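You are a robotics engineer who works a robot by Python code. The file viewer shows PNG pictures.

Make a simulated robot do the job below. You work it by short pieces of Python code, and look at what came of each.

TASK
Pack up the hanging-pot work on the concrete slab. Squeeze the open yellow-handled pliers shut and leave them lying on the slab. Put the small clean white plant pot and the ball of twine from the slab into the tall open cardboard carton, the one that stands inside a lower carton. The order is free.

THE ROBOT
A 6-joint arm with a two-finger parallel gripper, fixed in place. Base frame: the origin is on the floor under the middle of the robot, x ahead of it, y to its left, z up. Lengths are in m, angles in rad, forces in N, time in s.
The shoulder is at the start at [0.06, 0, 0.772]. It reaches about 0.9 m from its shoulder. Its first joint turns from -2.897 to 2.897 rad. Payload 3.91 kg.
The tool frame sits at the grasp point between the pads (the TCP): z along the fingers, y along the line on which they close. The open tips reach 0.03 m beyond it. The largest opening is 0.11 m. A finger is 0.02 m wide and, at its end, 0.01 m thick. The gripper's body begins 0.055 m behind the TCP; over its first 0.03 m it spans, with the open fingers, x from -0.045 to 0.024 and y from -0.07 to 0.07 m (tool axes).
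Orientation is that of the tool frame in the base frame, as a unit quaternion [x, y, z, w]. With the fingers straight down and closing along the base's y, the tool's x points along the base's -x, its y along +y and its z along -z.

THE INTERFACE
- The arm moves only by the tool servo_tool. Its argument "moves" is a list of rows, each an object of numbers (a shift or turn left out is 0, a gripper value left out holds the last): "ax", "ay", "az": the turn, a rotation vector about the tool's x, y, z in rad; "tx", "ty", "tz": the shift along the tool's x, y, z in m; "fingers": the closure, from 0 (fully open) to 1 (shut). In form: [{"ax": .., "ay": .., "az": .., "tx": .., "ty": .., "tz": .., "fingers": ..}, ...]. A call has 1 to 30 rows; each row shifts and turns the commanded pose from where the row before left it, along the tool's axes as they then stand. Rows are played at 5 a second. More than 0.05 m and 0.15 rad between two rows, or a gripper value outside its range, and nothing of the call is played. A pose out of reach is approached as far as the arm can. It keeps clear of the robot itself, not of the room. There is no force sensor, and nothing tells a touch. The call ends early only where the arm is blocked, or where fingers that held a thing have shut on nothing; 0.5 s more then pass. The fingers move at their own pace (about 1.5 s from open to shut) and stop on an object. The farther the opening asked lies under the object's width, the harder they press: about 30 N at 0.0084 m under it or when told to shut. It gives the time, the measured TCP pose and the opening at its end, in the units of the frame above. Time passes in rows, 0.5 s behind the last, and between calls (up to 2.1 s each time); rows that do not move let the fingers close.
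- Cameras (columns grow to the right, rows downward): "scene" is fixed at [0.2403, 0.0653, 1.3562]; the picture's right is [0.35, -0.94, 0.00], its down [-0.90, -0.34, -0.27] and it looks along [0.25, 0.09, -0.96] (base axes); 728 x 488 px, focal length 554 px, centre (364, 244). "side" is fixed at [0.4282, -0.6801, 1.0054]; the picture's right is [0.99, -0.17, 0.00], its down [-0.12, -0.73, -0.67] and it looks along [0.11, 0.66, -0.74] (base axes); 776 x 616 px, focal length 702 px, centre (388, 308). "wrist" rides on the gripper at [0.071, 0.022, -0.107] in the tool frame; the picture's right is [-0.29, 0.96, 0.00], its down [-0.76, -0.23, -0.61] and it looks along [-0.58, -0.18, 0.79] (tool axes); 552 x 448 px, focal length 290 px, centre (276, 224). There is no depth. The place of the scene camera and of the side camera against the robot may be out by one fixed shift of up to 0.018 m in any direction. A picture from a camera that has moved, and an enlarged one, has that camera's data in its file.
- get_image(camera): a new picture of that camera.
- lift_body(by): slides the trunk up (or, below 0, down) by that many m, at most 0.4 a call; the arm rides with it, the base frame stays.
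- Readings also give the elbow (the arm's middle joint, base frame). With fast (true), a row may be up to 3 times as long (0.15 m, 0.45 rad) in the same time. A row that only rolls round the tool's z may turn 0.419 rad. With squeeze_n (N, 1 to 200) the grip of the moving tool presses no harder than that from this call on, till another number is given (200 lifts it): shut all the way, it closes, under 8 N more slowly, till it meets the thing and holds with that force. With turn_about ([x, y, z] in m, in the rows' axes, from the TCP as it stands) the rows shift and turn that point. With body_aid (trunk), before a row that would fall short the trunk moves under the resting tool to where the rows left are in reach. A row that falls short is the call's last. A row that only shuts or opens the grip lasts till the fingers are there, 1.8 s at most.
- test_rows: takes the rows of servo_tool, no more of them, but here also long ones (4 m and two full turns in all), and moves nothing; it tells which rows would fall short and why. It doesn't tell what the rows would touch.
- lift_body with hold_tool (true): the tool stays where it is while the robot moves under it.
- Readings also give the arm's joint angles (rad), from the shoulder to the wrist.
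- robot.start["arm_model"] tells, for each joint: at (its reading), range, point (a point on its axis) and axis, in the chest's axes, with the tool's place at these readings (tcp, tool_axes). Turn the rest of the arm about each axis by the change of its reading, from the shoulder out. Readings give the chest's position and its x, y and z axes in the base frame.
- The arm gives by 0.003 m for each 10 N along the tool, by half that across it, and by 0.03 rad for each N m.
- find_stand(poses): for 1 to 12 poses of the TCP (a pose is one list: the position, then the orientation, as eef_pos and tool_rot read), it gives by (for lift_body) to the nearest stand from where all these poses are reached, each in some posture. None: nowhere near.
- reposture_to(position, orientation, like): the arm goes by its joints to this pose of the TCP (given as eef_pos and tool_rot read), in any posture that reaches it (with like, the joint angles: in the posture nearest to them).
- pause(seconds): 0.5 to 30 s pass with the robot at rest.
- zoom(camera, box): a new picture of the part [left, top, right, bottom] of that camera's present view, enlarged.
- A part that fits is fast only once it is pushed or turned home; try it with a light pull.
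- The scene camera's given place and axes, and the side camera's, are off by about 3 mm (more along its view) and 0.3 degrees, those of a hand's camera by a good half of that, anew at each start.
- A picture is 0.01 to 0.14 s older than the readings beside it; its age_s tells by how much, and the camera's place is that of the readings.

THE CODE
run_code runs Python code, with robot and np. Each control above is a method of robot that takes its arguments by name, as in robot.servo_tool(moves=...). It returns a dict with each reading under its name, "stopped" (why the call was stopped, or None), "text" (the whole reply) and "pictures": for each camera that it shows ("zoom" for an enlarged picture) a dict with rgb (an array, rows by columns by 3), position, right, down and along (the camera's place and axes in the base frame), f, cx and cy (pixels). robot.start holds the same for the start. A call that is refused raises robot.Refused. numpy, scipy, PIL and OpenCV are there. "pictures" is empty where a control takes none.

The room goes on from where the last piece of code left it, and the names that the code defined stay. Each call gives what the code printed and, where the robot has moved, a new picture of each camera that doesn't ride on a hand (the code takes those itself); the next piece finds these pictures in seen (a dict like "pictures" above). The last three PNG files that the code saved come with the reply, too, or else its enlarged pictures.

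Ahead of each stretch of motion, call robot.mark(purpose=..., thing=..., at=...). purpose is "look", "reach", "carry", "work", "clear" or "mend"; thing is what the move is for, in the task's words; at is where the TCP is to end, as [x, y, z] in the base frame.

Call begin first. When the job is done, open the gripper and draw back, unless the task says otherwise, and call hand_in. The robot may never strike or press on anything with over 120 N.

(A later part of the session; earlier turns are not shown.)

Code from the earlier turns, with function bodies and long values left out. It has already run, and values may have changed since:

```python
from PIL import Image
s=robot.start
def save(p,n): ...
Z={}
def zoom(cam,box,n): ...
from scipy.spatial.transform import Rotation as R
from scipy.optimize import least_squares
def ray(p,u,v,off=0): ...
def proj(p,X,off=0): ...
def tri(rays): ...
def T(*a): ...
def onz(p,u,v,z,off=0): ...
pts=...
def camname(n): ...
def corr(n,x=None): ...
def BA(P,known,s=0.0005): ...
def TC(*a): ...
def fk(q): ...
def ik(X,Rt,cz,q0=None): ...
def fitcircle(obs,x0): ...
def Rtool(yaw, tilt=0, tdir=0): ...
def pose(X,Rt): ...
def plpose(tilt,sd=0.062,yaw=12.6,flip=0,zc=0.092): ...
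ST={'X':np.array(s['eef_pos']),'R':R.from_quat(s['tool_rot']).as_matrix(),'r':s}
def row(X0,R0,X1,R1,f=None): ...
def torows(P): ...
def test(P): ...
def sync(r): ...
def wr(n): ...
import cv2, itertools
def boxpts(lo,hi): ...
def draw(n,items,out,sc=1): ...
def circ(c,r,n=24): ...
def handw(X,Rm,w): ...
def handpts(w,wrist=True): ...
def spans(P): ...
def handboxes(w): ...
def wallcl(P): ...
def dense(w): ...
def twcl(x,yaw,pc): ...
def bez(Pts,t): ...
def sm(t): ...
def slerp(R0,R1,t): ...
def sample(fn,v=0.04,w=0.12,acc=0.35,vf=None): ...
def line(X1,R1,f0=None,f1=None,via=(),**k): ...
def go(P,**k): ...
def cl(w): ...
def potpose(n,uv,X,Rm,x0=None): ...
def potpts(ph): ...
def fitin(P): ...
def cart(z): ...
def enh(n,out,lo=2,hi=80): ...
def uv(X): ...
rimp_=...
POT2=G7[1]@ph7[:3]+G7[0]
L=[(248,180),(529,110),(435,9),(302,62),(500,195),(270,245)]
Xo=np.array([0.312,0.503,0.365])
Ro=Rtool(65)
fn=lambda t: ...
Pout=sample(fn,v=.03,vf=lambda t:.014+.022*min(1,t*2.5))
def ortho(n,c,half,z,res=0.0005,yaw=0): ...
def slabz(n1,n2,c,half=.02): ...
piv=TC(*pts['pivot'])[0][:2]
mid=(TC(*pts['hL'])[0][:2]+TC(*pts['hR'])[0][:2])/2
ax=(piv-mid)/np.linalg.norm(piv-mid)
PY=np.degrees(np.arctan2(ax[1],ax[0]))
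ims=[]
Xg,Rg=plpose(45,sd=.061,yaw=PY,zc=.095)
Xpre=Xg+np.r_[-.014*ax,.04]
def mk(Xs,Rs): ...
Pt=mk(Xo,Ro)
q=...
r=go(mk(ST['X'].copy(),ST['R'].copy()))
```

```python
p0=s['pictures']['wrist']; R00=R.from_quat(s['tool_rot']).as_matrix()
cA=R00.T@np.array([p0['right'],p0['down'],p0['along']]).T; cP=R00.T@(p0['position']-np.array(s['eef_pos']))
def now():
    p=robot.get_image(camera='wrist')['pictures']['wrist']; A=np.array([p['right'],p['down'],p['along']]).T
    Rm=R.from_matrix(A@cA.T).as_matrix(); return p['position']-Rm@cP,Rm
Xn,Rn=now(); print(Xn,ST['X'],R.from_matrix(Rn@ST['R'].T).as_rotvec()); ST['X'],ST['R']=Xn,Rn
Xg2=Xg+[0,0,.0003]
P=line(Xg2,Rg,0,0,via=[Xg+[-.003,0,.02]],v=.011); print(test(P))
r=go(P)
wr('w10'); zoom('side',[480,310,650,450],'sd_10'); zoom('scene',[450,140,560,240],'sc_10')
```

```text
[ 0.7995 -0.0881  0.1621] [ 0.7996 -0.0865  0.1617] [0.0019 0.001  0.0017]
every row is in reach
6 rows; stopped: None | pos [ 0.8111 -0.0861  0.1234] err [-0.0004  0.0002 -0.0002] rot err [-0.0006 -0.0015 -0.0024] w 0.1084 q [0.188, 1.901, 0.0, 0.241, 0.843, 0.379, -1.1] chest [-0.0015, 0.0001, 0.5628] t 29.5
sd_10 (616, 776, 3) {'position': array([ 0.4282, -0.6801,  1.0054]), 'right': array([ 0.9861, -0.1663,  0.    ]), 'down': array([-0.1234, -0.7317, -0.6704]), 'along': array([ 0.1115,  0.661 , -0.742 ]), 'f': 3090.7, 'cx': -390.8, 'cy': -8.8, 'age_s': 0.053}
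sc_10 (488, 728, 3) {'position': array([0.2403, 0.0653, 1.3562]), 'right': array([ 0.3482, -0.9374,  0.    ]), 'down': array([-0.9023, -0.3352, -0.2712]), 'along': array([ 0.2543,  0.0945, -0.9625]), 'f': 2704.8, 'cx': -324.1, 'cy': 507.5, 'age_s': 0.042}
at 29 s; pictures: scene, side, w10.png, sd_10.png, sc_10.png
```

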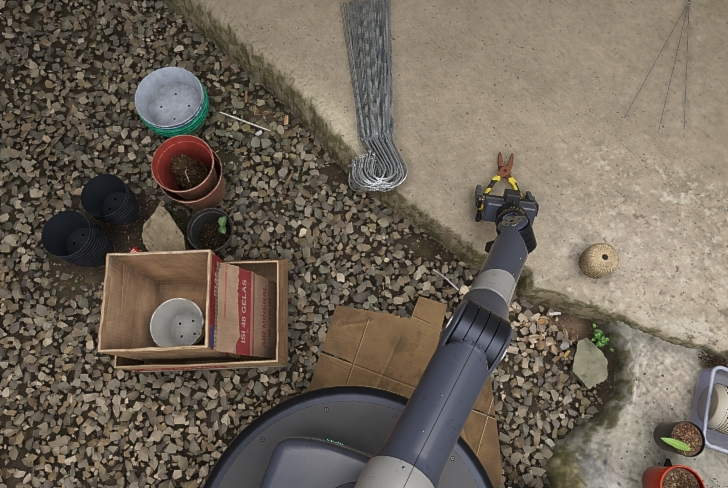

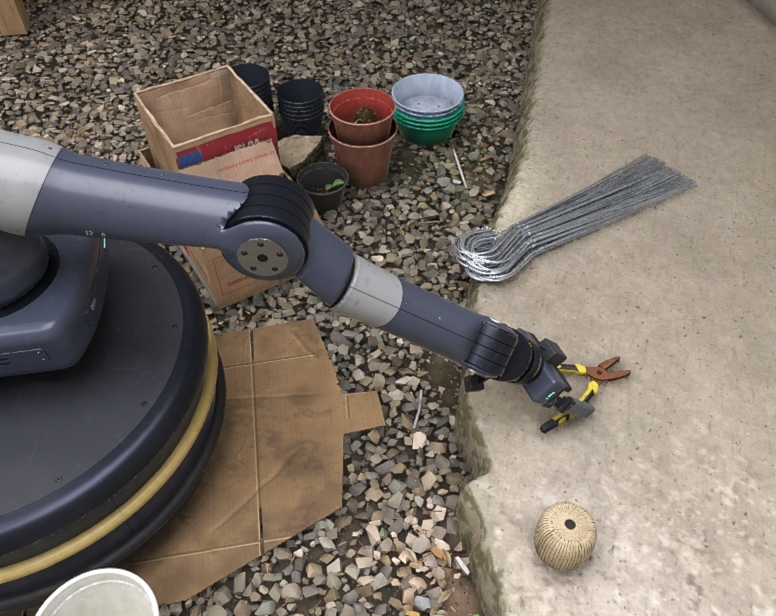

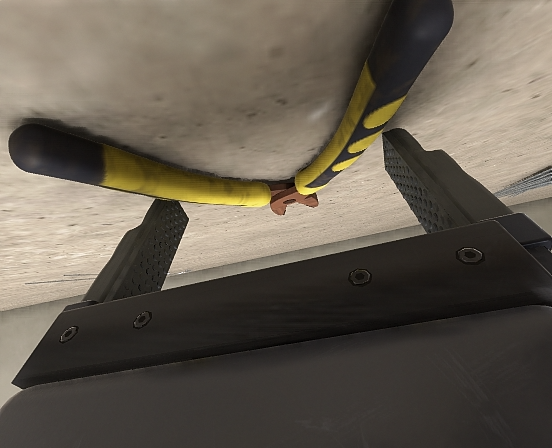

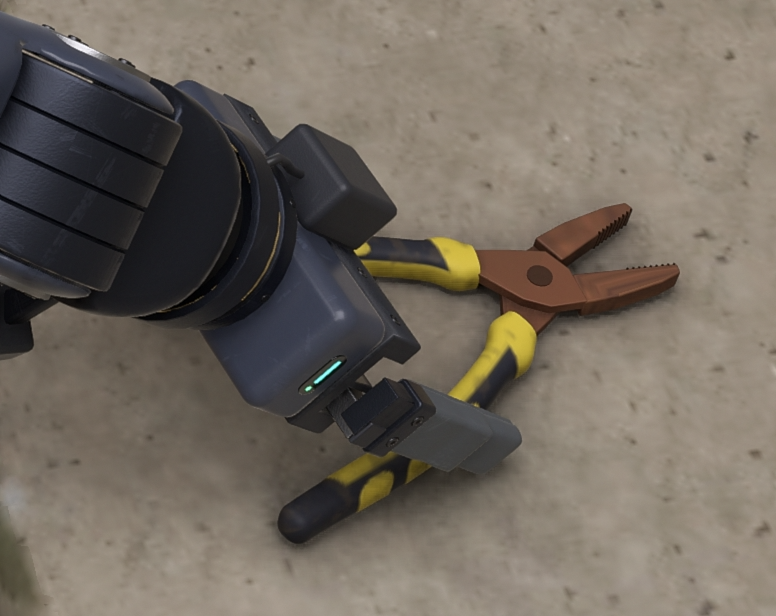

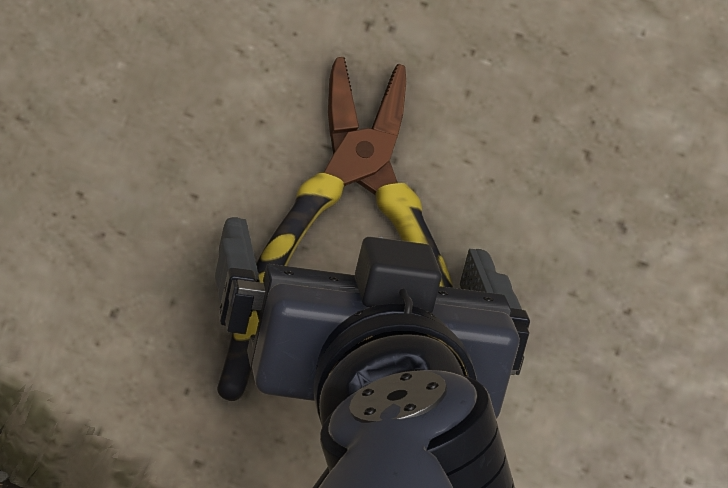

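```python
robot.mark(purpose='work',thing='yellow-handled pliers',at=[float(v) for v in ST['X']])
r=go([(ST['X'],ST['R'],cl(.04))])
wr('w11'); zoom('side',[480,310,650,450],'sd_11'); zoom('scene',[450,140,560,240],'sc_11')
```

```text
1 rows; stopped: None | pos [ 0.8109 -0.0858  0.1233] err [-0.0002  0.0003 -0.0001] rot err [-0.0042  0.004  -0.0016] w 0.0561 q [0.187, 1.902, 0.0, 0.236, 0.822, 0.379, -1.08] chest [-0.0016, 0.0001, 0.5628] t 30.8
sd_11 (616, 776, 3) {'position': array([ 0.4282, -0.6801,  1.0054]), 'right': array([ 0.9861, -0.1663,  0.    ]), 'down': array([-0.1234, -0.7317, -0.6704]), 'along': array([ 0.1115,  0.661 , -0.742 ]), 'f': 3090.7, 'cx': -390.8, 'cy': -8.8, 'age_s': 0.032}
sc_11 (488, 728, 3) {'position': array([0.2403, 0.0653, 1.3562]), 'right': array([ 0.3482, -0.9374,  0.    ]), 'down': array([-0.9023, -0.3352, -0.2712]), 'along': array([ 0.2543,  0.0945, -0.9625]), 'f': 2704.8, 'cx': -324.1, 'cy': 507.5, 'age_s': 0.021}
at 31 s; pictures: scene, side, w11.png, sd_11.png, sc_11.png
```

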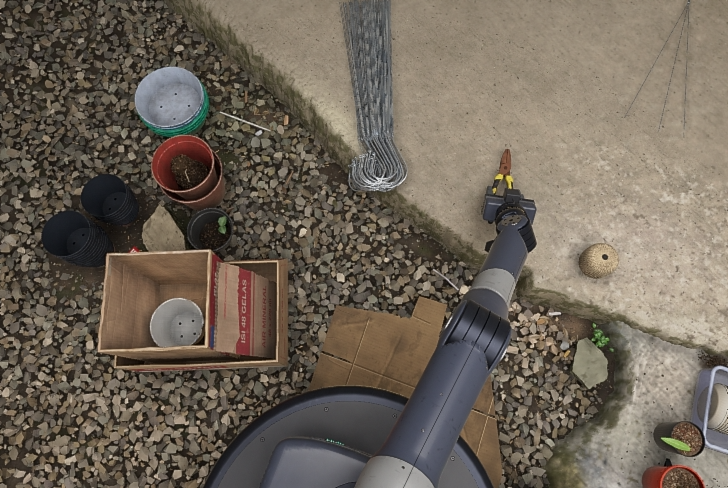

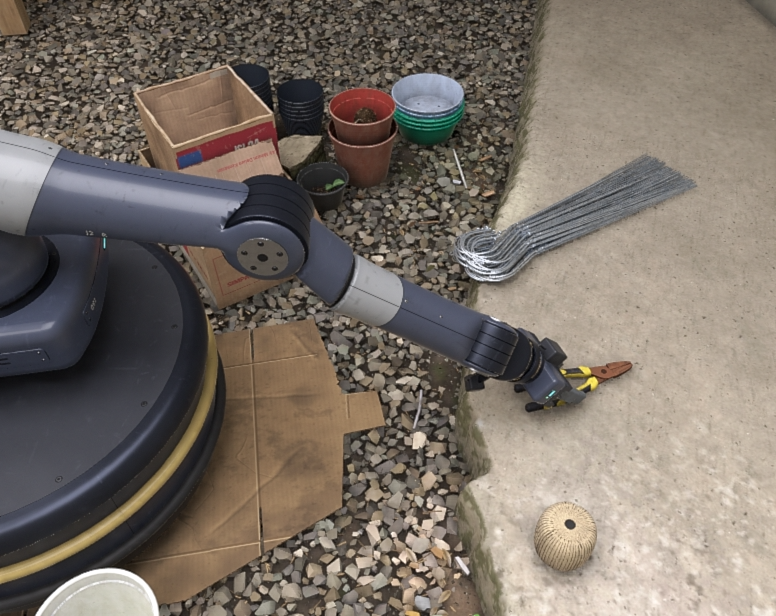

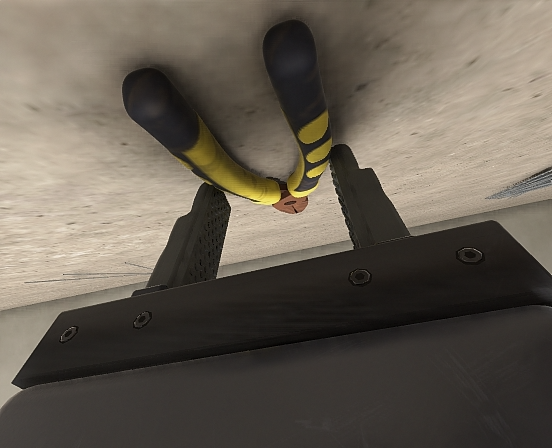

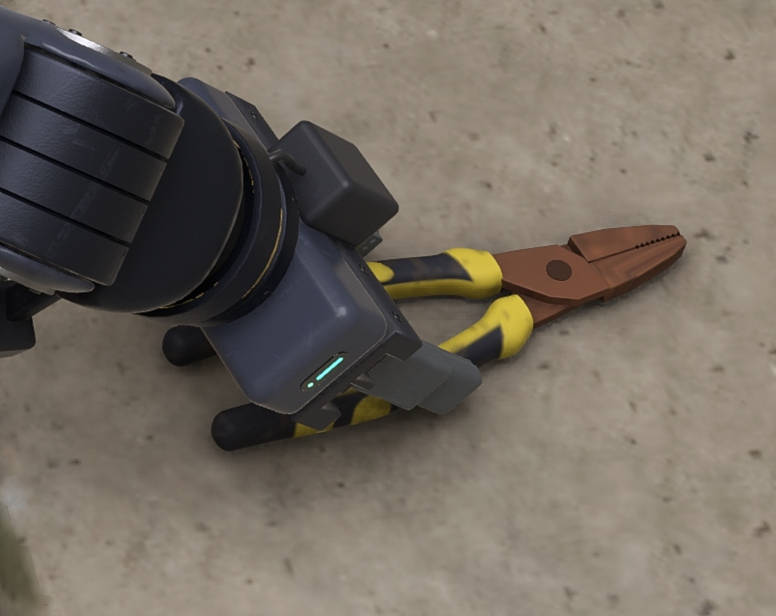

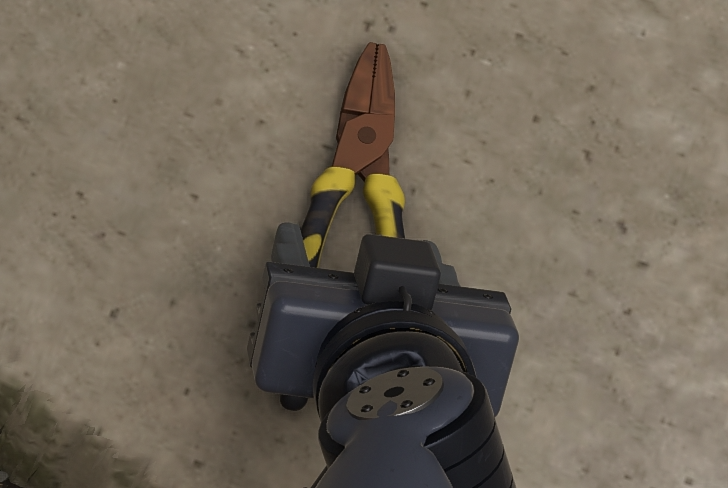

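```python
zoom('scene',[130,280,230,360],'sc_pot2'); draw('sc_pot2',[circ(POT2,.0606,48),circ(POT2,.0565,48)],'o1.png')
HP=np.vstack([handpts(.086),circ([0,0,-.19],.05)])
def twcl2(x,yaw):
    c=POT2+[0,0,-.005]; Rt=Rtool(yaw)@R.from_rotvec([x[0],x[1],0]).as_matrix(); X=c-0.022*Rt[:,2]
    W=HP@Rt.T+X; W[:,2]=np.minimum(W[:,2],.3); return wallcl(W)
for yaw in range(90,200,10):
    o=[]
    for ty in(0,5,10,15):
        Rt=Rtool(yaw,ty,yaw); b=R.from_matrix(Rtool(yaw).T@Rt).as_rotvec()[1]
        o.append(max((round(float(twcl2([np.radians(a),b],yaw).min()),4),a) for a in range(-6,7,2)))
    print(yaw,o)
TW=TC(*pts['twtop'])[0]; TW[2]=(TW[2]+.093)/2; print(TW)
ty=np.degrees(np.arctan2(TW[1],TW[0]-.06))
for tilt in(22,24,26,28):
    Rw=Rtool(ty,tilt,ty); Xw=TW-0.022*Rw[:,2]; print(tilt,Xw,ik(Xw,Rw,.5628)[:2])
```

```text
sc_pot2 (488, 728, 3) {'position': array([0.2403, 0.0653, 1.3562]), 'right': array([ 0.3482, -0.9374,  0.    ]), 'down': array([-0.9023, -0.3352, -0.2712]), 'along': array([ 0.2543,  0.0945, -0.9625]), 'f': 3381.0, 'cx': 1486.4, 'cy': -219.6, 'age_s': 0.021}
90 [(0.013, -6), (0.0078, -6), (0.003, -6), (-0.0016, -6)]
100 [(0.0157, -6), (0.0145, -6), (0.0058, -2), (-0.002, 2)]
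110 [(0.0162, -6), (0.0121, 0), (0.0015, 4), (-0.0083, 6)]
120 [(0.0158, -6), (0.0114, -6), (0.0002, -6), (-0.01, -6)]
130 [(0.0159, -6), (0.0147, -6), (0.0037, -6), (-0.0065, -6)]
140 [(0.0149, -4), (0.0172, -6), (0.0069, -6), (-0.0027, -6)]
150 [(0.0152, -4), (0.0209, -6), (0.0136, -6), (0.0049, -6)]
160 [(0.0156, 0), (0.0202, 0), (0.0202, -4), (0.0117, -4)]
170 [(0.0148, 2), (0.021, 4), (0.0208, 2), (0.0121, 2)]
180 [(0.0164, 4), (0.0193, 6), (0.0111, 6), (0.0016, 6)]
190 [(0.0172, 6), (0.0103, 6), (-0.0006, 6), (-0.0105, 6)]
[ 0.7327 -0.3307  0.1284]
22 [ 0.7253 -0.327   0.1488] (array([ 0.4574,  1.8862,  0.    ,  0.0349,  0.0003,  0.8319, -0.0008]), np.float64(0.002896335672156285))
24 [ 0.7247 -0.3267  0.1485] (array([ 0.4574,  1.8629,  0.    ,  0.0977,  0.0004,  0.762 , -0.0009]), np.float64(1.0700806630112538e-08))
26 [ 0.724  -0.3264  0.1481] (array([ 0.4574,  1.8225,  0.    ,  0.1987,  0.0005,  0.6665, -0.001 ]), np.float64(7.824775146090557e-09))
28 [ 0.7234 -0.3261  0.1478] (array([ 0.4574,  1.7946,  0.    ,  0.2745,  0.0006,  0.5837, -0.0011]), np.float64(1.2422928994803544e-07))
at 31 s; pictures: sc_pot2.png, o1.png
```

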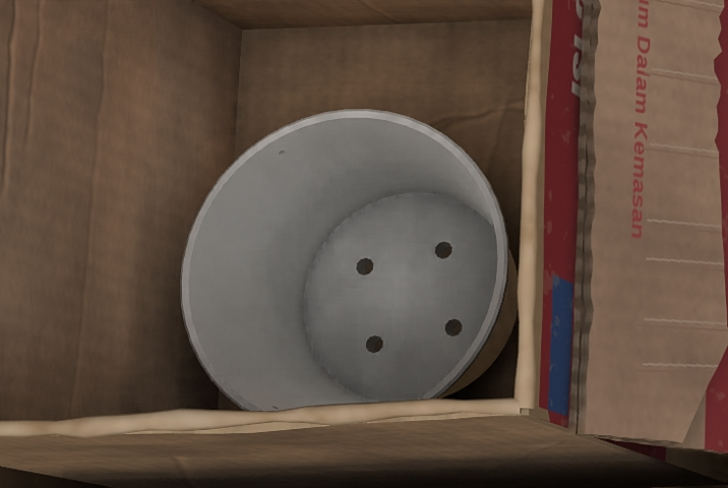

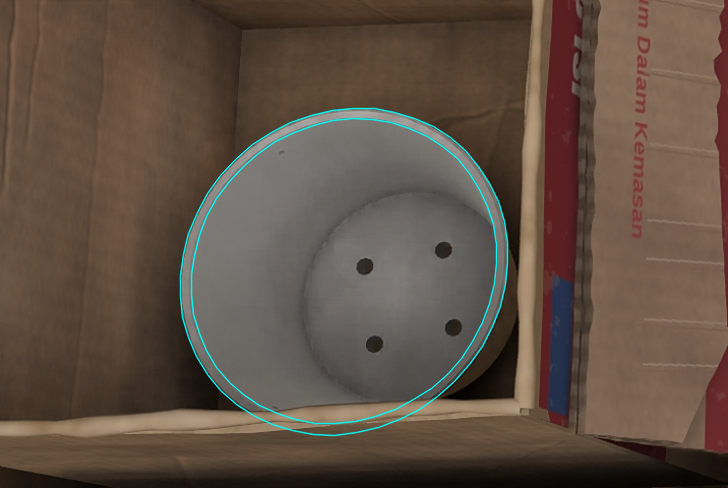

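```python
robot.mark(purpose='clear',thing='yellow-handled pliers',at=[float(v) for v in ST['X']])
r=go([(ST['X'],ST['R'],cl(.082))])
zoom('side',[480,310,650,450],'sd_12')
Rw=Rtool(ty,27,ty); Xw=TW-0.021*Rw[:,2]; Xwp=Xw-0.07*Rw[:,2]
def plan_tw():
    X0,R0=ST['X'].copy(),ST['R'].copy()
    fn=lambda t:(bez([X0,X0+[-.025,0,.075],[.74,-.17,.24],Xwp+[-.012,.03,.03],Xwp],t),slerp(R0,Rw,sm((t-.08)/.88)),cl(.082)*(1-sm(t*2)))
    return sample(fn,v=.032,w=.11)
P=plan_tw(); q=ST['r']['joint angles']
for p in P:
    q,e,J=ik(p[0],p[1],.5628,q); D=dense(.11*(1-p[2]))@p[1].T+p[0]
    print(p[0],q,round(e,4),round(D[:,2].min(),3),np.maximum(np.linalg.norm(D[:,:2]-TW[:2],axis=1)-.038,D[:,2]-.164).min().round(3))
print(test(P+[(Xw,Rw)]))
```

```text
1 rows; stopped: None | pos [ 0.8108 -0.0862  0.1228] err [-0.0001 -0.0004 -0.0005] rot err [ 0.0046 -0.0014 -0.0004] w 0.0821 q [0.188, 1.904, 0.0, 0.232, 0.829, 0.384, -1.086] chest [-0.0015, 0.0001, 0.5628] t 31.6
sd_12 (616, 776, 3) {'position': array([ 0.4282, -0.6801,  1.0054]), 'right': array([ 0.9861, -0.1663,  0.    ]), 'down': array([-0.1234, -0.7317, -0.6704]), 'along': array([ 0.1115,  0.661 , -0.742 ]), 'f': 3090.7, 'cx': -390.8, 'cy': -8.8, 'age_s': 0.03}
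[ 0.8072 -0.0868  0.1329] [ 0.1922  1.8528  0.      0.3266  0.9269  0.3573 -1.1915] 0.0 0.105 0.13
[ 0.799  -0.0915  0.1521] [ 0.202   1.7611  0.      0.4731  1.058   0.3332 -1.336 ] 0.0 0.124 0.126
[ 0.7856 -0.1053  0.1757] [ 0.2211  1.6568  0.      0.6278  1.1398  0.3061 -1.4129] 0.0 0.147 0.116
[ 0.7713 -0.125   0.1942] [ 0.2433  1.576   0.      0.7373  1.1045  0.2749 -1.3473] 0.0 0.164 0.098
[ 0.7569 -0.1482  0.208 ] [ 0.2677  1.515   0.      0.8114  0.9605  0.2473 -1.1596] 0.0 0.177 0.075
[ 0.7429 -0.1734  0.2179] [ 0.2941  1.4711  0.      0.8562  0.7237  0.2359 -0.8736] 0.0 0.186 0.05
[ 0.7296 -0.1996  0.2244] [ 0.3222  1.4431  0.      0.8759  0.4593  0.2496 -0.5606] 0.0 0.192 0.029
[ 0.717  -0.227   0.2278] [ 0.3526  1.4296  0.      0.8729  0.2356  0.2886 -0.2911] 0.0 0.196 0.032
[ 0.7056 -0.2554  0.2279] [ 0.3855  1.4324  0.      0.8464  0.0844  0.3452 -0.1013] 0.0 0.196 0.032
[ 0.6967 -0.2843  0.2234] [0.4206 1.4559 0.     0.7923 0.0025 0.4085 0.0055] 0.0 0.192 0.028
[ 0.6942 -0.304   0.2158] [ 0.4462  1.4916  0.      0.7305 -0.01    0.4477  0.0178] 0.0 0.184 0.024
[ 0.6956 -0.3124  0.2094] [ 0.4574  1.52    0.      0.6864  0.0007  0.4638 -0.0012] 0.0 0.178 0.022
every row is in reach
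at 32 s; pictures: scene, side, sd_12.png
```

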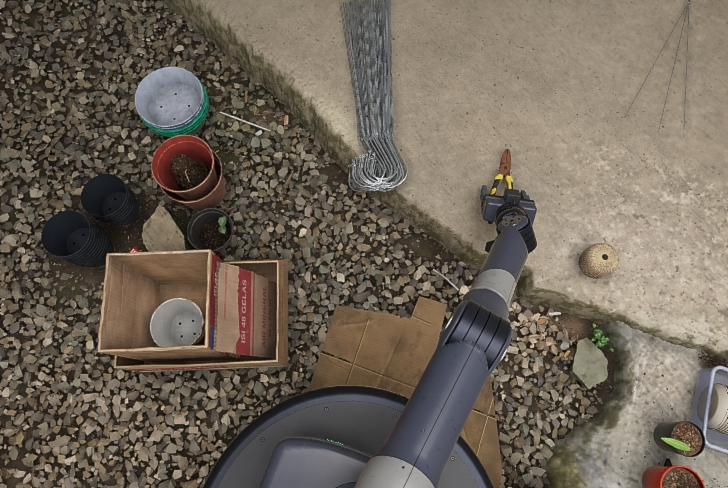

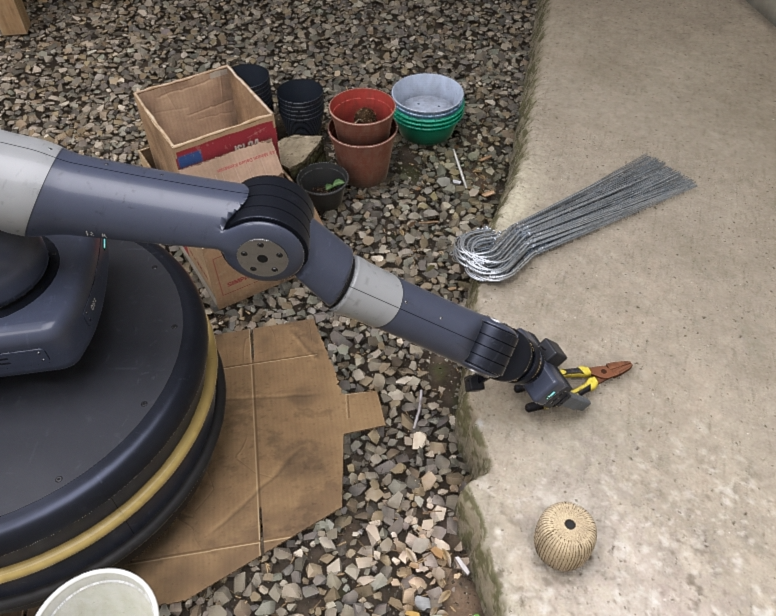

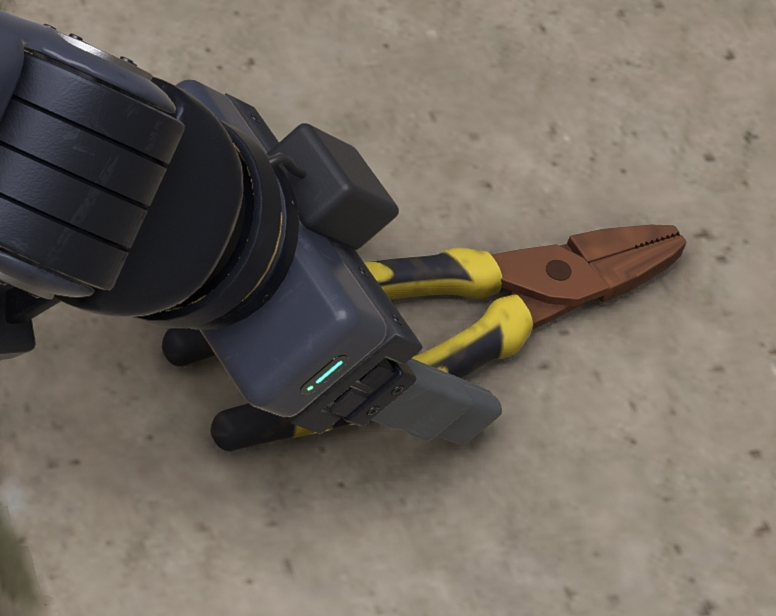

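```python
X0,R0=ST['X'].copy(),ST['R'].copy()
fn=lambda t:(bez([X0,X0+[-.03,0,.075],[.74,-.17,.245],Xwp+[-.012,.03,.03],Xwp],t),slerp(R0,Rw,.5*sm(t/.9)+.5*np.clip((t-.04)/.86,0,1)),cl(.082)*(1-sm(t*2)))
P=sample(fn,v=.03,w=.1); q=ST['r']['joint angles'];Q=[]
for p in P: q,e,J=ik(p[0],p[1],.5628,q);Q.append(q)
print(np.abs(np.diff(Q,axis=0)).max(0)); t=test(P); print(t); assert t.startswith('every')
robot.mark(purpose='reach',thing='ball of twine',at=[float(v) for v in Xw])
r=go(P); wr('w13')
zoom('scene',[450,140,560,240],'sc_13')
draw('w13',[circ(TW,.038,48),circ(TW+[0,0,.0353],.007)],'o2.png',2)
```

```text
[0.0334 0.1024 0.     0.1486 0.1924 0.0542 0.2283]
every row is in reach
13 rows; stopped: None | pos [ 0.6961 -0.3126  0.2096] err [ 0.0005 -0.0002  0.0002] rot err [-0.0005 -0.0052  0.0048] w 0.1085 q [0.456, 1.518, 0.0, 0.684, 0.005, 0.466, -0.007] chest [-0.0016, -0.0001, 0.5628] t 34.6
sc_13 (488, 728, 3) {'position': array([0.2403, 0.0653, 1.3562]), 'right': array([ 0.3482, -0.9374,  0.    ]), 'down': array([-0.9023, -0.3352, -0.2712]), 'along': array([ 0.2543,  0.0945, -0.9625]), 'f': 2704.8, 'cx': -324.1, 'cy': 507.5, 'age_s': 0.044}
at 35 s; pictures: scene, side, w13.png, sc_13.png, o2.png
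```

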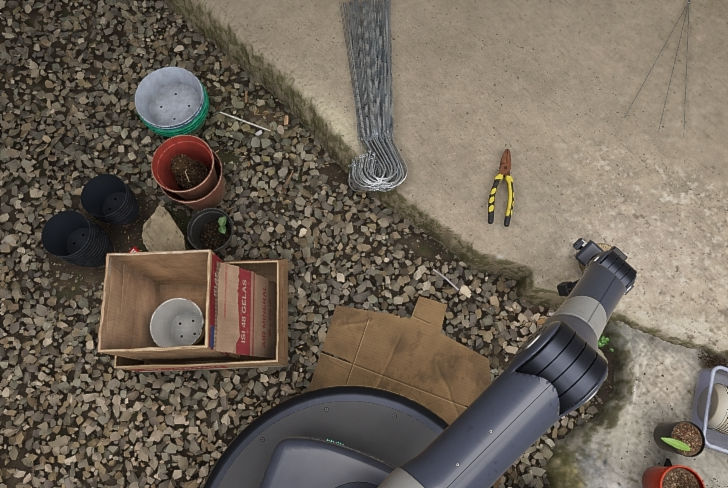

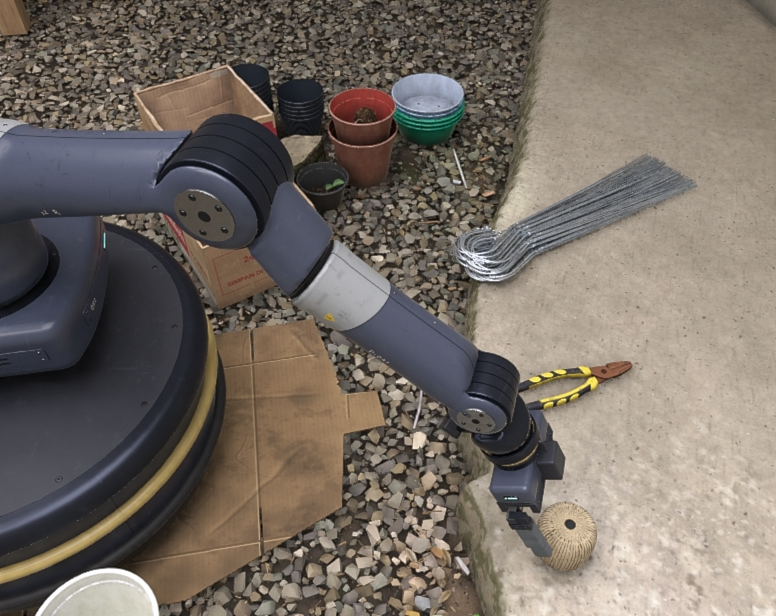

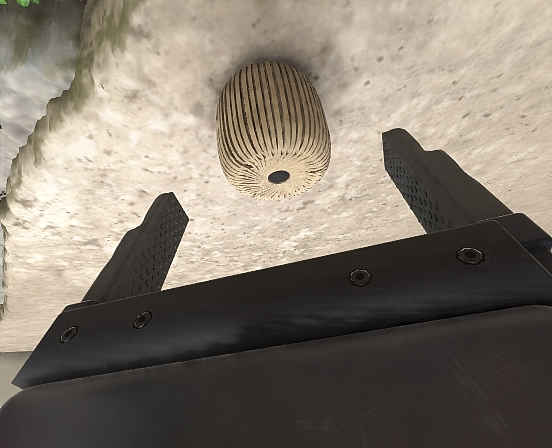

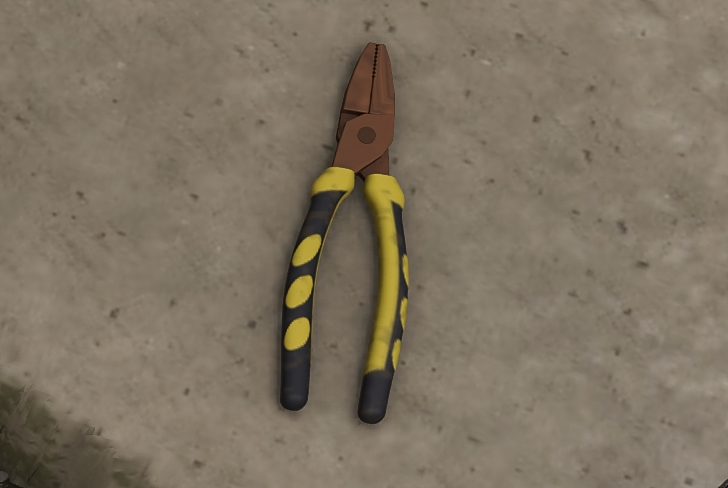

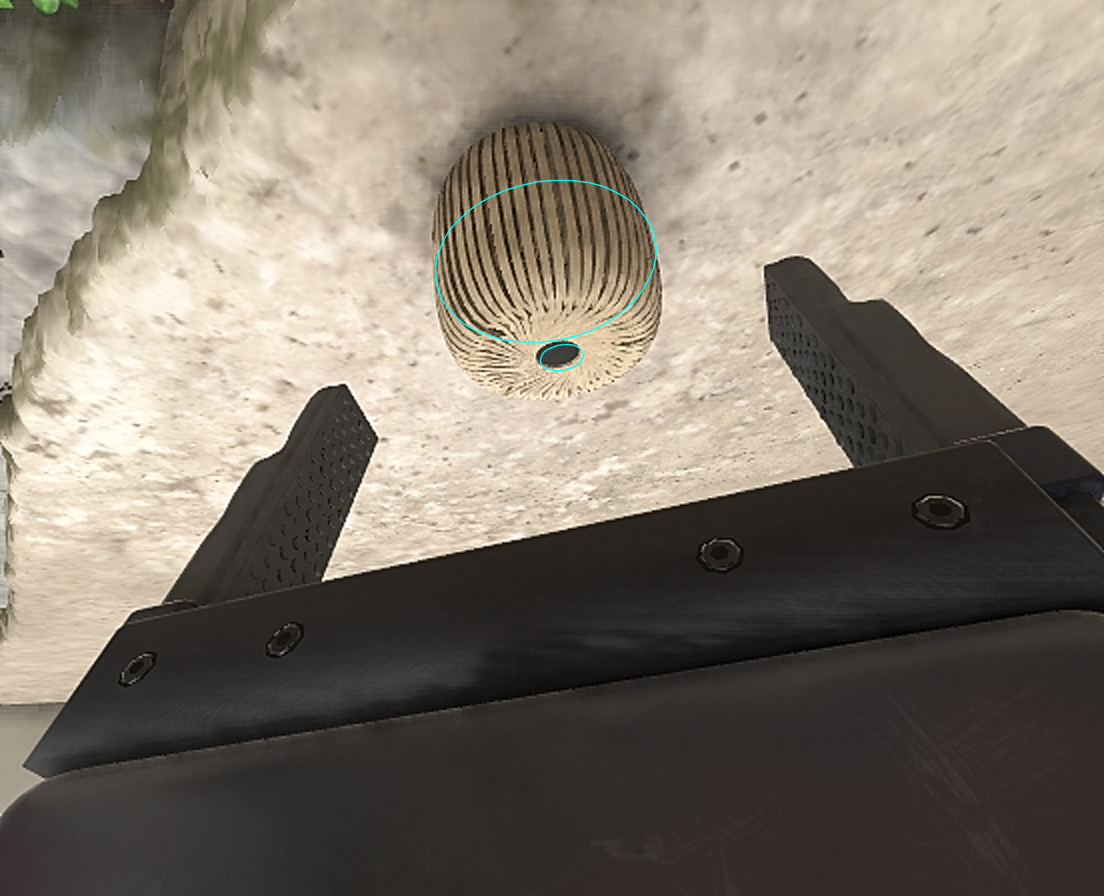

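```python
X,e=TC(*pts['twtop'],('w13',279,177)); print(X,e); TW[:2]=X[:2]
Xw=TW-0.024*Rw[:,2]
P=line(Xw,Rw,v=.02); P.append((Xw,Rw,cl(.06)))
r=go(P); G14=(ST['X'].copy(),ST['R'].copy())
wr('w14'); zoom('side',[480,440,660,590],'sd_14')
print('twine in tool',G14[1].T@(TW-G14[0]))
```

```text
[ 0.7327 -0.3308  0.1627] [0.0004, 0.0006, 0.0009]
7 rows; stopped: None | pos [ 0.7229 -0.3256  0.1502] err [0.     0.0004 0.0004] rot err [-0.0012  0.003  -0.0022] w 0.0712 q [0.454, 1.792, 0.0, 0.258, -0.009, 0.623, 0.01] chest [-0.0016, -0.0001, 0.5628] t 37.1
sd_14 (616, 776, 3) {'position': array([ 0.4282, -0.6801,  1.0054]), 'right': array([ 0.9861, -0.1663,  0.    ]), 'down': array([-0.1234, -0.7317, -0.6704]), 'along': array([ 0.1115,  0.661 , -0.742 ]), 'f': 2884.6, 'cx': -359.4, 'cy': -542.1, 'age_s': 0.047}
twine in tool [-0.     -0.0003  0.0245]
at 37 s; pictures: scene, side, w14.png, sd_14.png
```

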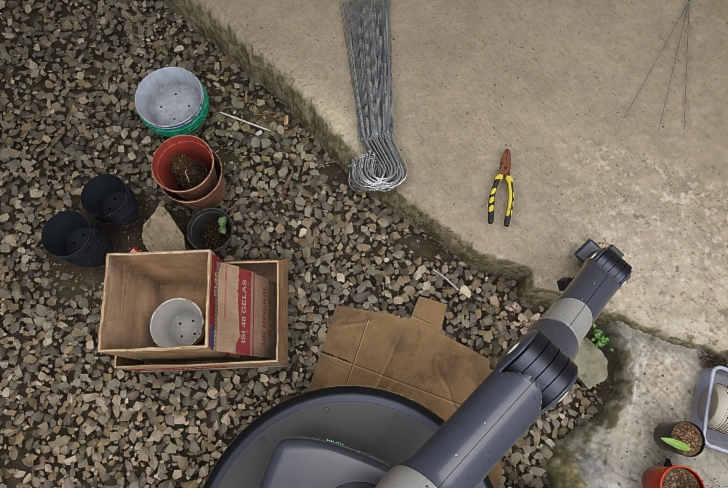

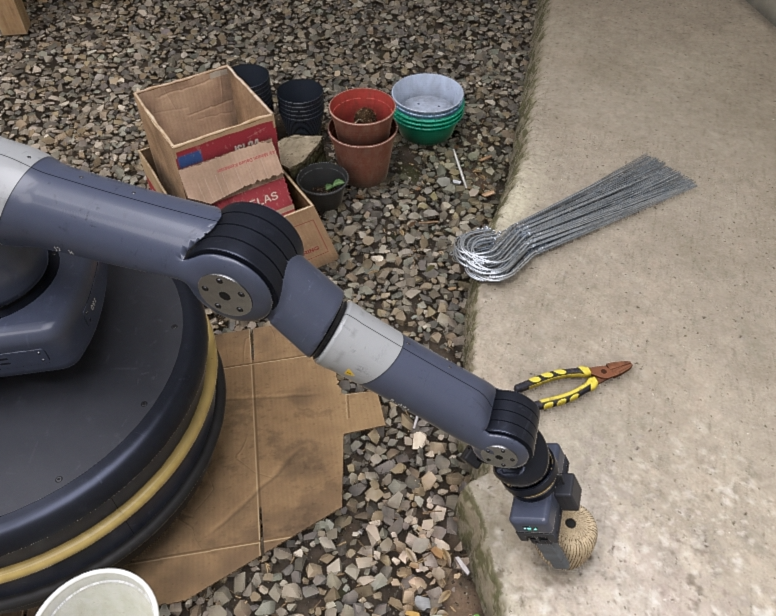

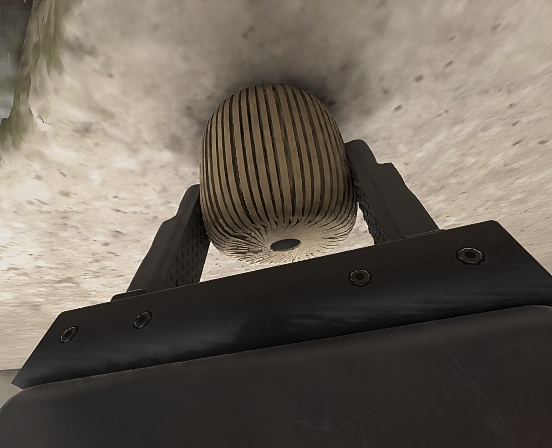

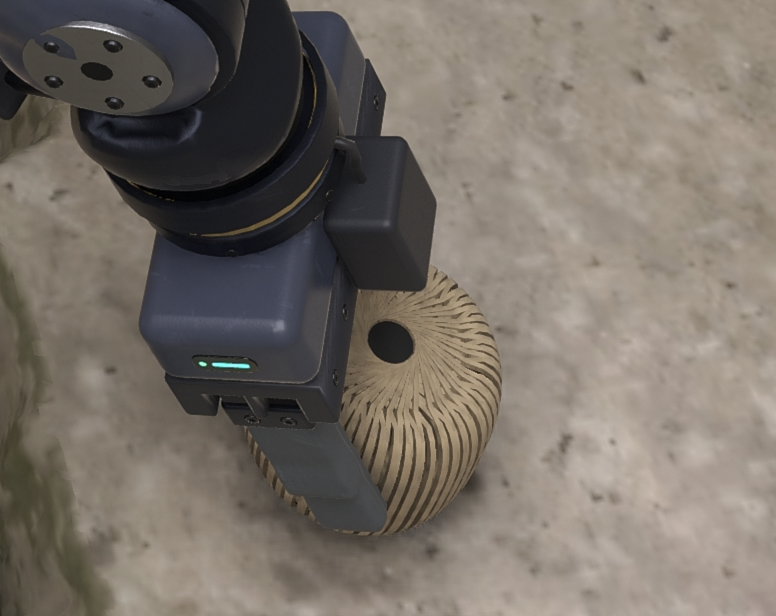

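```python
Lsc=[(182,283),(362,110),(507,265),(230,160),(470,165)]
L8=np.array([(527,125),(742,105),(625,237),(560,30),(700,205)])/2
rr=least_squares(lambda x:[np.linalg.norm(onz(corr(n),u,v,x[2])[:2]-x[:2])-.0605 for n,LL in(('w7',L),('sc_pot2',Lsc),('w8',L8)) for u,v in LL],POT2);print(rr.x,rr.fun); POT2=rr.x
Re=Rtool(165,8,165); Xe=POT2+[0,0,-.009]-0.0245*Re[:,2]; Xa=np.r_[Xe[:2],.395]; print(Xe)
W=HP@Re.T+Xe; W[:,2]=0; print(wallcl(W))
def plan_c():
    X0,R0=ST['X'].copy(),ST['R'].copy(); dR=R.from_matrix(R0@Rw.T).as_rotvec()
    def fn(t):
        X=bez([X0,X0+[-.035,.018,.17],[.67,-.06,.44],Xa+[.13,-.13,.09],Xa],t)
        az=np.degrees(np.arctan2(X[1],X[0]-.06)); aze=np.degrees(np.arctan2(Xa[1],Xa[0]-.06)); g=np.clip((az-ty)/(aze-ty),0,1)
        yaw=ty+(165-ty)*g
        tv=27*(1-sm(t*1.1))*np.array([np.cos(np.radians(az)),np.sin(np.radians(az))])+8*sm(t*1.1)*np.array([np.cos(np.radians(165)),np.sin(np.radians(165))])
        return X,R.from_rotvec(dR*(1-t)).as_matrix()@Rtool(yaw,np.linalg.norm(tv),np.degrees(np.arctan2(tv[1],tv[0])))
    return sample(fn,v=.047,w=.146)
P=plan_c(); q=ST['r']['joint angles']
for p in P+[(Xe,Re)]: q,e,J=ik(p[0],p[1],.5628,q); print(p[0],q,round(e,4))
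a,b=J[4],J[5]; t=np.clip((rimp_-a)@(b-a)/((b-a)@(b-a)),-.5,1); print('forearm',np.linalg.norm(rimp_-(a+t[:,None]*(b-a)),axis=1).min())
print(len(P)); 
if len(P)<=30: print(test(P))
```

```text
[0.2667 0.5193 0.099 ] [ 0.0015 -0.0009 -0.0001  0.0017 -0.0002  0.0008 -0.0004 -0.0007 -0.0005
  0.0016 -0.0023 -0.0006  0.0007  0.0005  0.0009  0.0008]
[0.27   0.5185 0.1143]
[0.0289 0.0271 0.0214 0.0207]
[ 0.7197 -0.3232  0.1657] [ 0.4551  1.7256  0.      0.362  -0.0059  0.5858  0.0047] 0.0
[ 0.7134 -0.3141  0.1956] [ 0.4476  1.6087  0.      0.5227 -0.0067  0.5508 -0.0022] 0.0
[ 0.7039 -0.2924  0.2346] [ 0.4255  1.4692  0.      0.6976 -0.0081  0.5402 -0.0234] 0.0
[ 0.6934 -0.2633  0.2681] [ 0.393   1.3513  0.      0.8365 -0.009   0.5534 -0.0558] 0.0
[ 0.6816 -0.2296  0.2965] [ 0.3528  1.2495  0.      0.9521 -0.0085  0.5786 -0.0977] 0.0
[ 0.6686 -0.1931  0.3207] [ 0.3064  1.1602  0.      1.051  -0.0062  0.6099 -0.1479] 0.0
[ 0.6544 -0.1549  0.3413] [ 0.2548  1.0813  0.      1.1367 -0.0022  0.6444 -0.2055] 0.0
[ 0.6391 -0.1156  0.3591] [ 0.1982  1.0112  0.      1.2113  0.0037  0.6805 -0.2705] 0.0
[ 0.6229 -0.0758  0.3744] [ 0.1368  0.949   0.      1.2761  0.0111  0.7172 -0.3426] 0.0
[ 0.606  -0.0363  0.3874] [ 0.0718  0.8953  0.      1.3307  0.0199  0.7534 -0.4203] 0.0
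[0.5894 0.0009 0.398 ] [ 0.0066  0.8513  0.      1.3741  0.0292  0.7871 -0.4993] 0.0
[0.5731 0.036  0.4068] [-0.0586  0.8156  0.      1.4079  0.0389  0.8182 -0.579 ] 0.0
[0.557  0.0694 0.414 ] [-0.1237  0.7869  0.      1.4338  0.0488  0.8472 -0.6591] 0.0
[0.5411 0.1013 0.42  ] [-0.1889  0.7643  0.      1.4525  0.0587  0.8741 -0.7395] 0.0
[0.5253 0.1321 0.425 ] [-0.2541  0.7472  0.      1.465   0.0685  0.8993 -0.8199] 0.0
[0.5096 0.162  0.429 ] [-0.3194  0.7352  0.      1.4716  0.0781  0.9228 -0.9002] 0.0
[0.4937 0.1912 0.4323] [-0.3849  0.7279  0.      1.4727  0.0876  0.9448 -0.9803] 0.0
[0.4776 0.2199 0.4348] [-0.4506  0.7252  0.      1.4685  0.0967  0.9656 -1.0601] 0.0
[0.4613 0.2484 0.4366] [-0.5166  0.7269  0.      1.459   0.1055  0.9851 -1.1393] 0.0
[0.4445 0.2768 0.4377] [-0.5831  0.7331  0.      1.4442  0.1139  1.0035 -1.2179] 0.0
[0.4271 0.3052 0.438 ] [-0.6499  0.7439  0.      1.4238  0.1218  1.0209 -1.2958] 0.0
[0.409  0.334  0.4374] [-0.7172  0.7596  0.      1.3977  0.1291  1.0371 -1.3729] 0.0
[0.39   0.3632 0.4358] [-0.7851  0.7803  0.      1.3655  0.1358  1.0521 -1.4491] 0.0
[0.3698 0.393  0.433 ] [-0.8536  0.8066  0.      1.3269  0.1417  1.0652 -1.5242] 0.0
[0.3482 0.4235 0.4285] [-0.9227  0.839   0.      1.2818  0.1467  1.0756 -1.5983] 0.0
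[0.3249 0.4546 0.4218] [-0.9925  0.8781  0.      1.2308  0.1507  1.0813 -1.6714] 0.0
[0.2995 0.4861 0.4117] [-1.0629  0.9259  0.      1.1732  0.1537  1.0817 -1.7438] 0.0
[0.2802 0.508  0.4015] [-1.1123  0.9664  0.      1.1288  0.1556  1.0788 -1.7945] 0.0
[0.27   0.5185 0.395 ] [-1.1367  0.989   0.      1.1065  0.1565  1.0751 -1.8198] 0.0
[0.27   0.5185 0.1143] [-1.1367  1.5913  0.      0.8307  0.2017  0.7537 -1.8929] 0.0
forearm 0.08693852675393188
29
every row is in reach
at 37 s; pictures: scene, side
```

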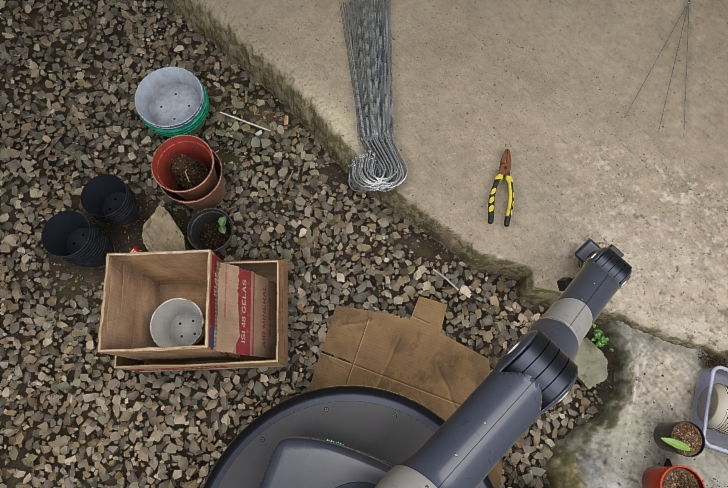

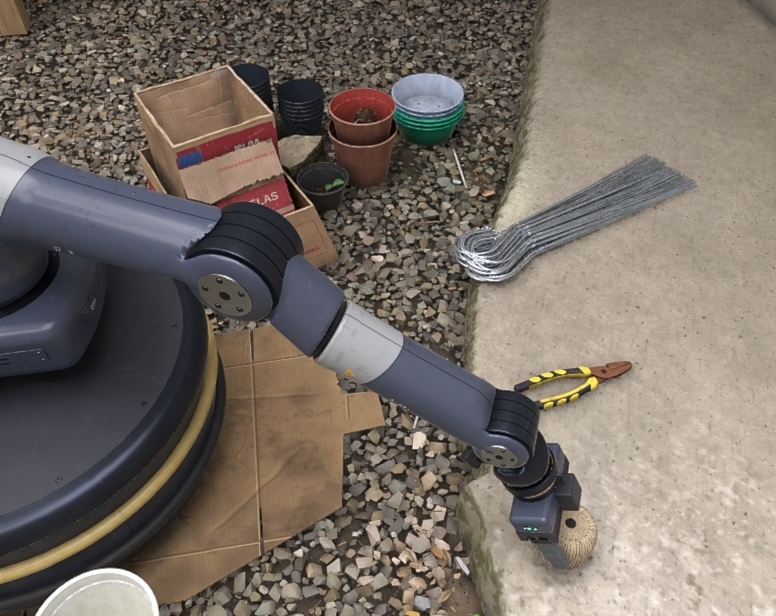

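```python
robot.mark(purpose='carry',thing='ball of twine',at=[float(v) for v in Xe])
r=go(P); wr('w15')
zoom('side',[100,0,340,230],'sd_15')
draw('w15',[cart(.298),circ(POT2,.0606,48)],'o1.png',2)
Xn,Rn=now(); print(Xn,ST['X'])
# finger profile from the open-hand wrist picture, on the plane x=+0.01 of the tool
pw=corr('w13'); pw0=Z['w13']; A=np.array([pw0['right'],pw0['down'],pw0['along']]).T; R13=A@cA.T; X13=pw0['position']-R13@cP
for u,v in[(765,267),(805,257),(848,302),(885,301),(950,358),(344,385),(322,390),(283,450),(253,464)]:
    o,d=ray(pw,u/2,v/2);o=R13.T@(o-X13);d=R13.T@d;print((u,v),o+d*(0.01-o[0])/d[0])
```

```text
29 rows; stopped: None | pos [0.2708 0.5175 0.3957] err [ 0.0008 -0.001   0.0007] rot err [ 0.0039  0.0012 -0.0018] w 0.0712 q [-1.129, 0.979, 0.0, 1.108, 0.162, 1.08, -1.827] chest [-0.002, 0.0008, 0.5628] t 44.1
sd_15 (616, 776, 3) {'position': array([ 0.4282, -0.6801,  1.0054]), 'right': array([ 0.9861, -0.1663,  0.    ]), 'down': array([-0.1234, -0.7317, -0.6704]), 'along': array([ 0.1115,  0.661 , -0.742 ]), 'f': 1881.3, 'cx': 837.9, 'cy': 824.9, 'age_s': 0.044}
[0.2708 0.5197 0.3969] [0.2708 0.5175 0.3957]
(765, 267) [0.01   0.056  0.0304]
(805, 257) [0.01   0.0649 0.0298]
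(848, 302) [0.01   0.0647 0.0042]
(885, 301) [0.01   0.0702 0.0009]
(950, 358) [ 0.01    0.0704 -0.0219]
(344, 385) [ 0.01   -0.0559  0.03  ]
(322, 390) [ 0.01   -0.0629  0.0307]
(283, 450) [ 0.01   -0.0639  0.0041]
(253, 464) [ 0.01   -0.0708  0.0012]
at 44 s; pictures: scene, side, w15.png, sd_15.png, o1.png
```

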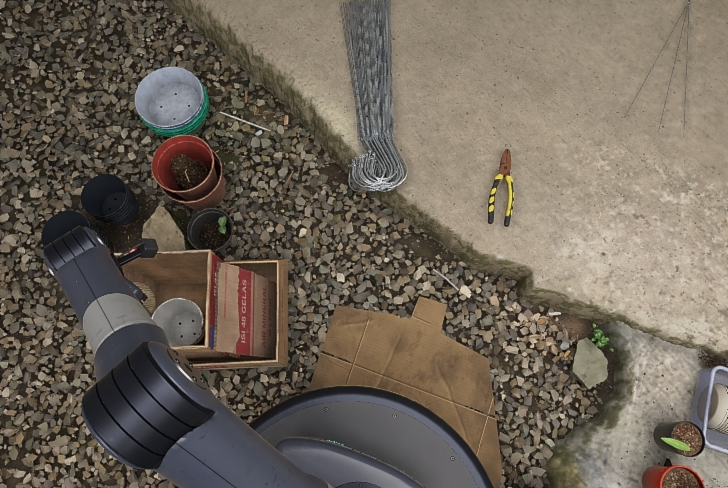

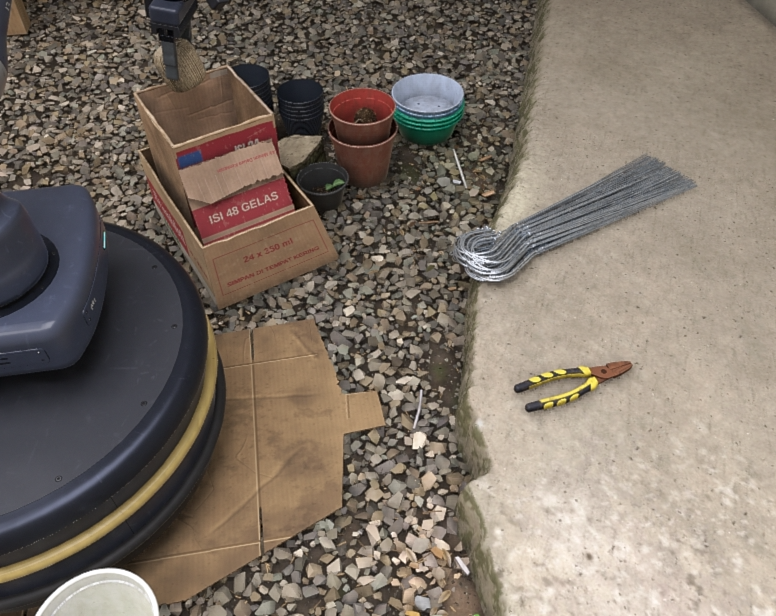

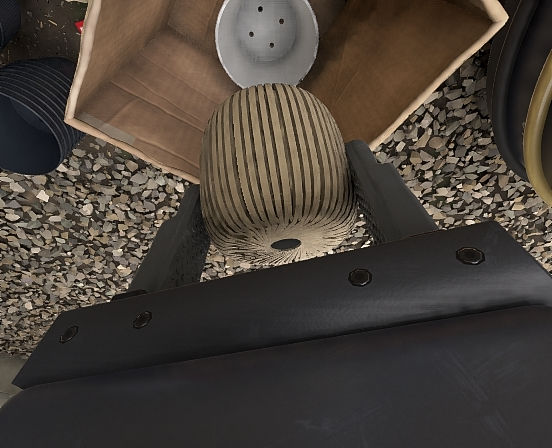

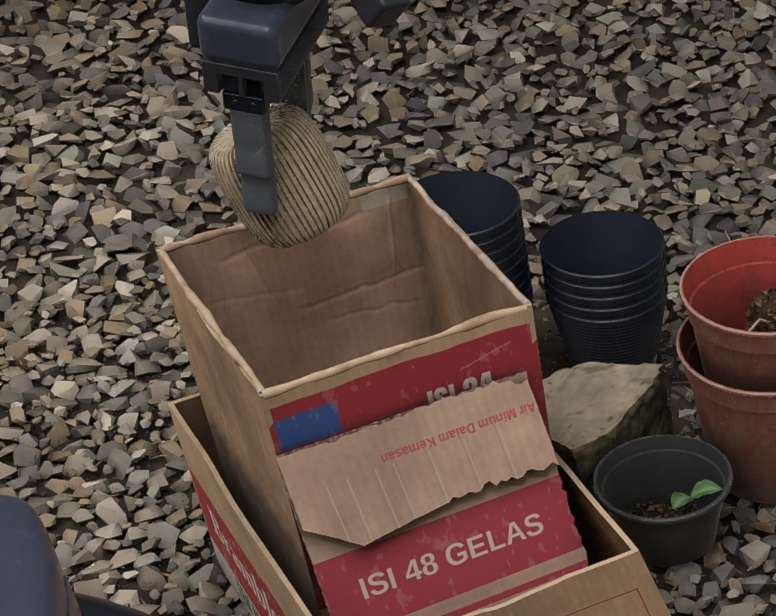

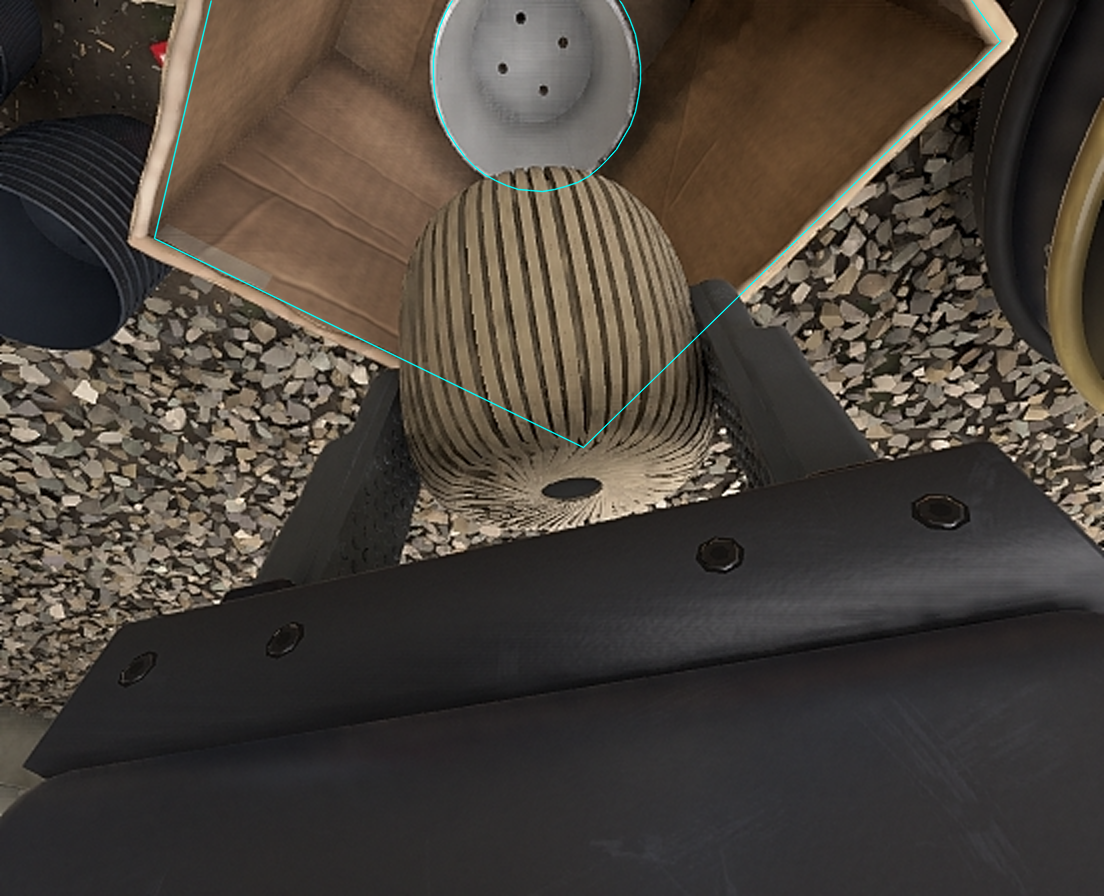

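```python
ST['X'],ST['R']=now()
P=line(np.r_[Xe[:2],.15],Re,v=.028); r=go(P); wr('w16'); G16=(ST['X'].copy(),ST['R'].copy())
zoom('side',[100,0,340,230],'sd_16')
draw('w16',[cart(.008),circ(POT2,.0606,48)],'o1.png',2)
```

```text
11 rows; stopped: None | pos [0.2695 0.5174 0.1499] err [-0.0005 -0.0011 -0.0001] rot err [-0.0004 -0.0003 -0.0016] w 0.0712 q [-1.133, 1.489, 0.0, 0.923, 0.206, 0.764, -1.899] chest [-0.002, 0.0009, 0.5628] t 46.6
sd_16 (616, 776, 3) {'position': array([ 0.4282, -0.6801,  1.0054]), 'right': array([ 0.9861, -0.1663,  0.    ]), 'down': array([-0.1234, -0.7317, -0.6704]), 'along': array([ 0.1115,  0.661 , -0.742 ]), 'f': 1881.3, 'cx': 837.9, 'cy': 824.9, 'age_s': 0.037}
at 47 s; pictures: scene, side, w16.png, sd_16.png, o1.png
```

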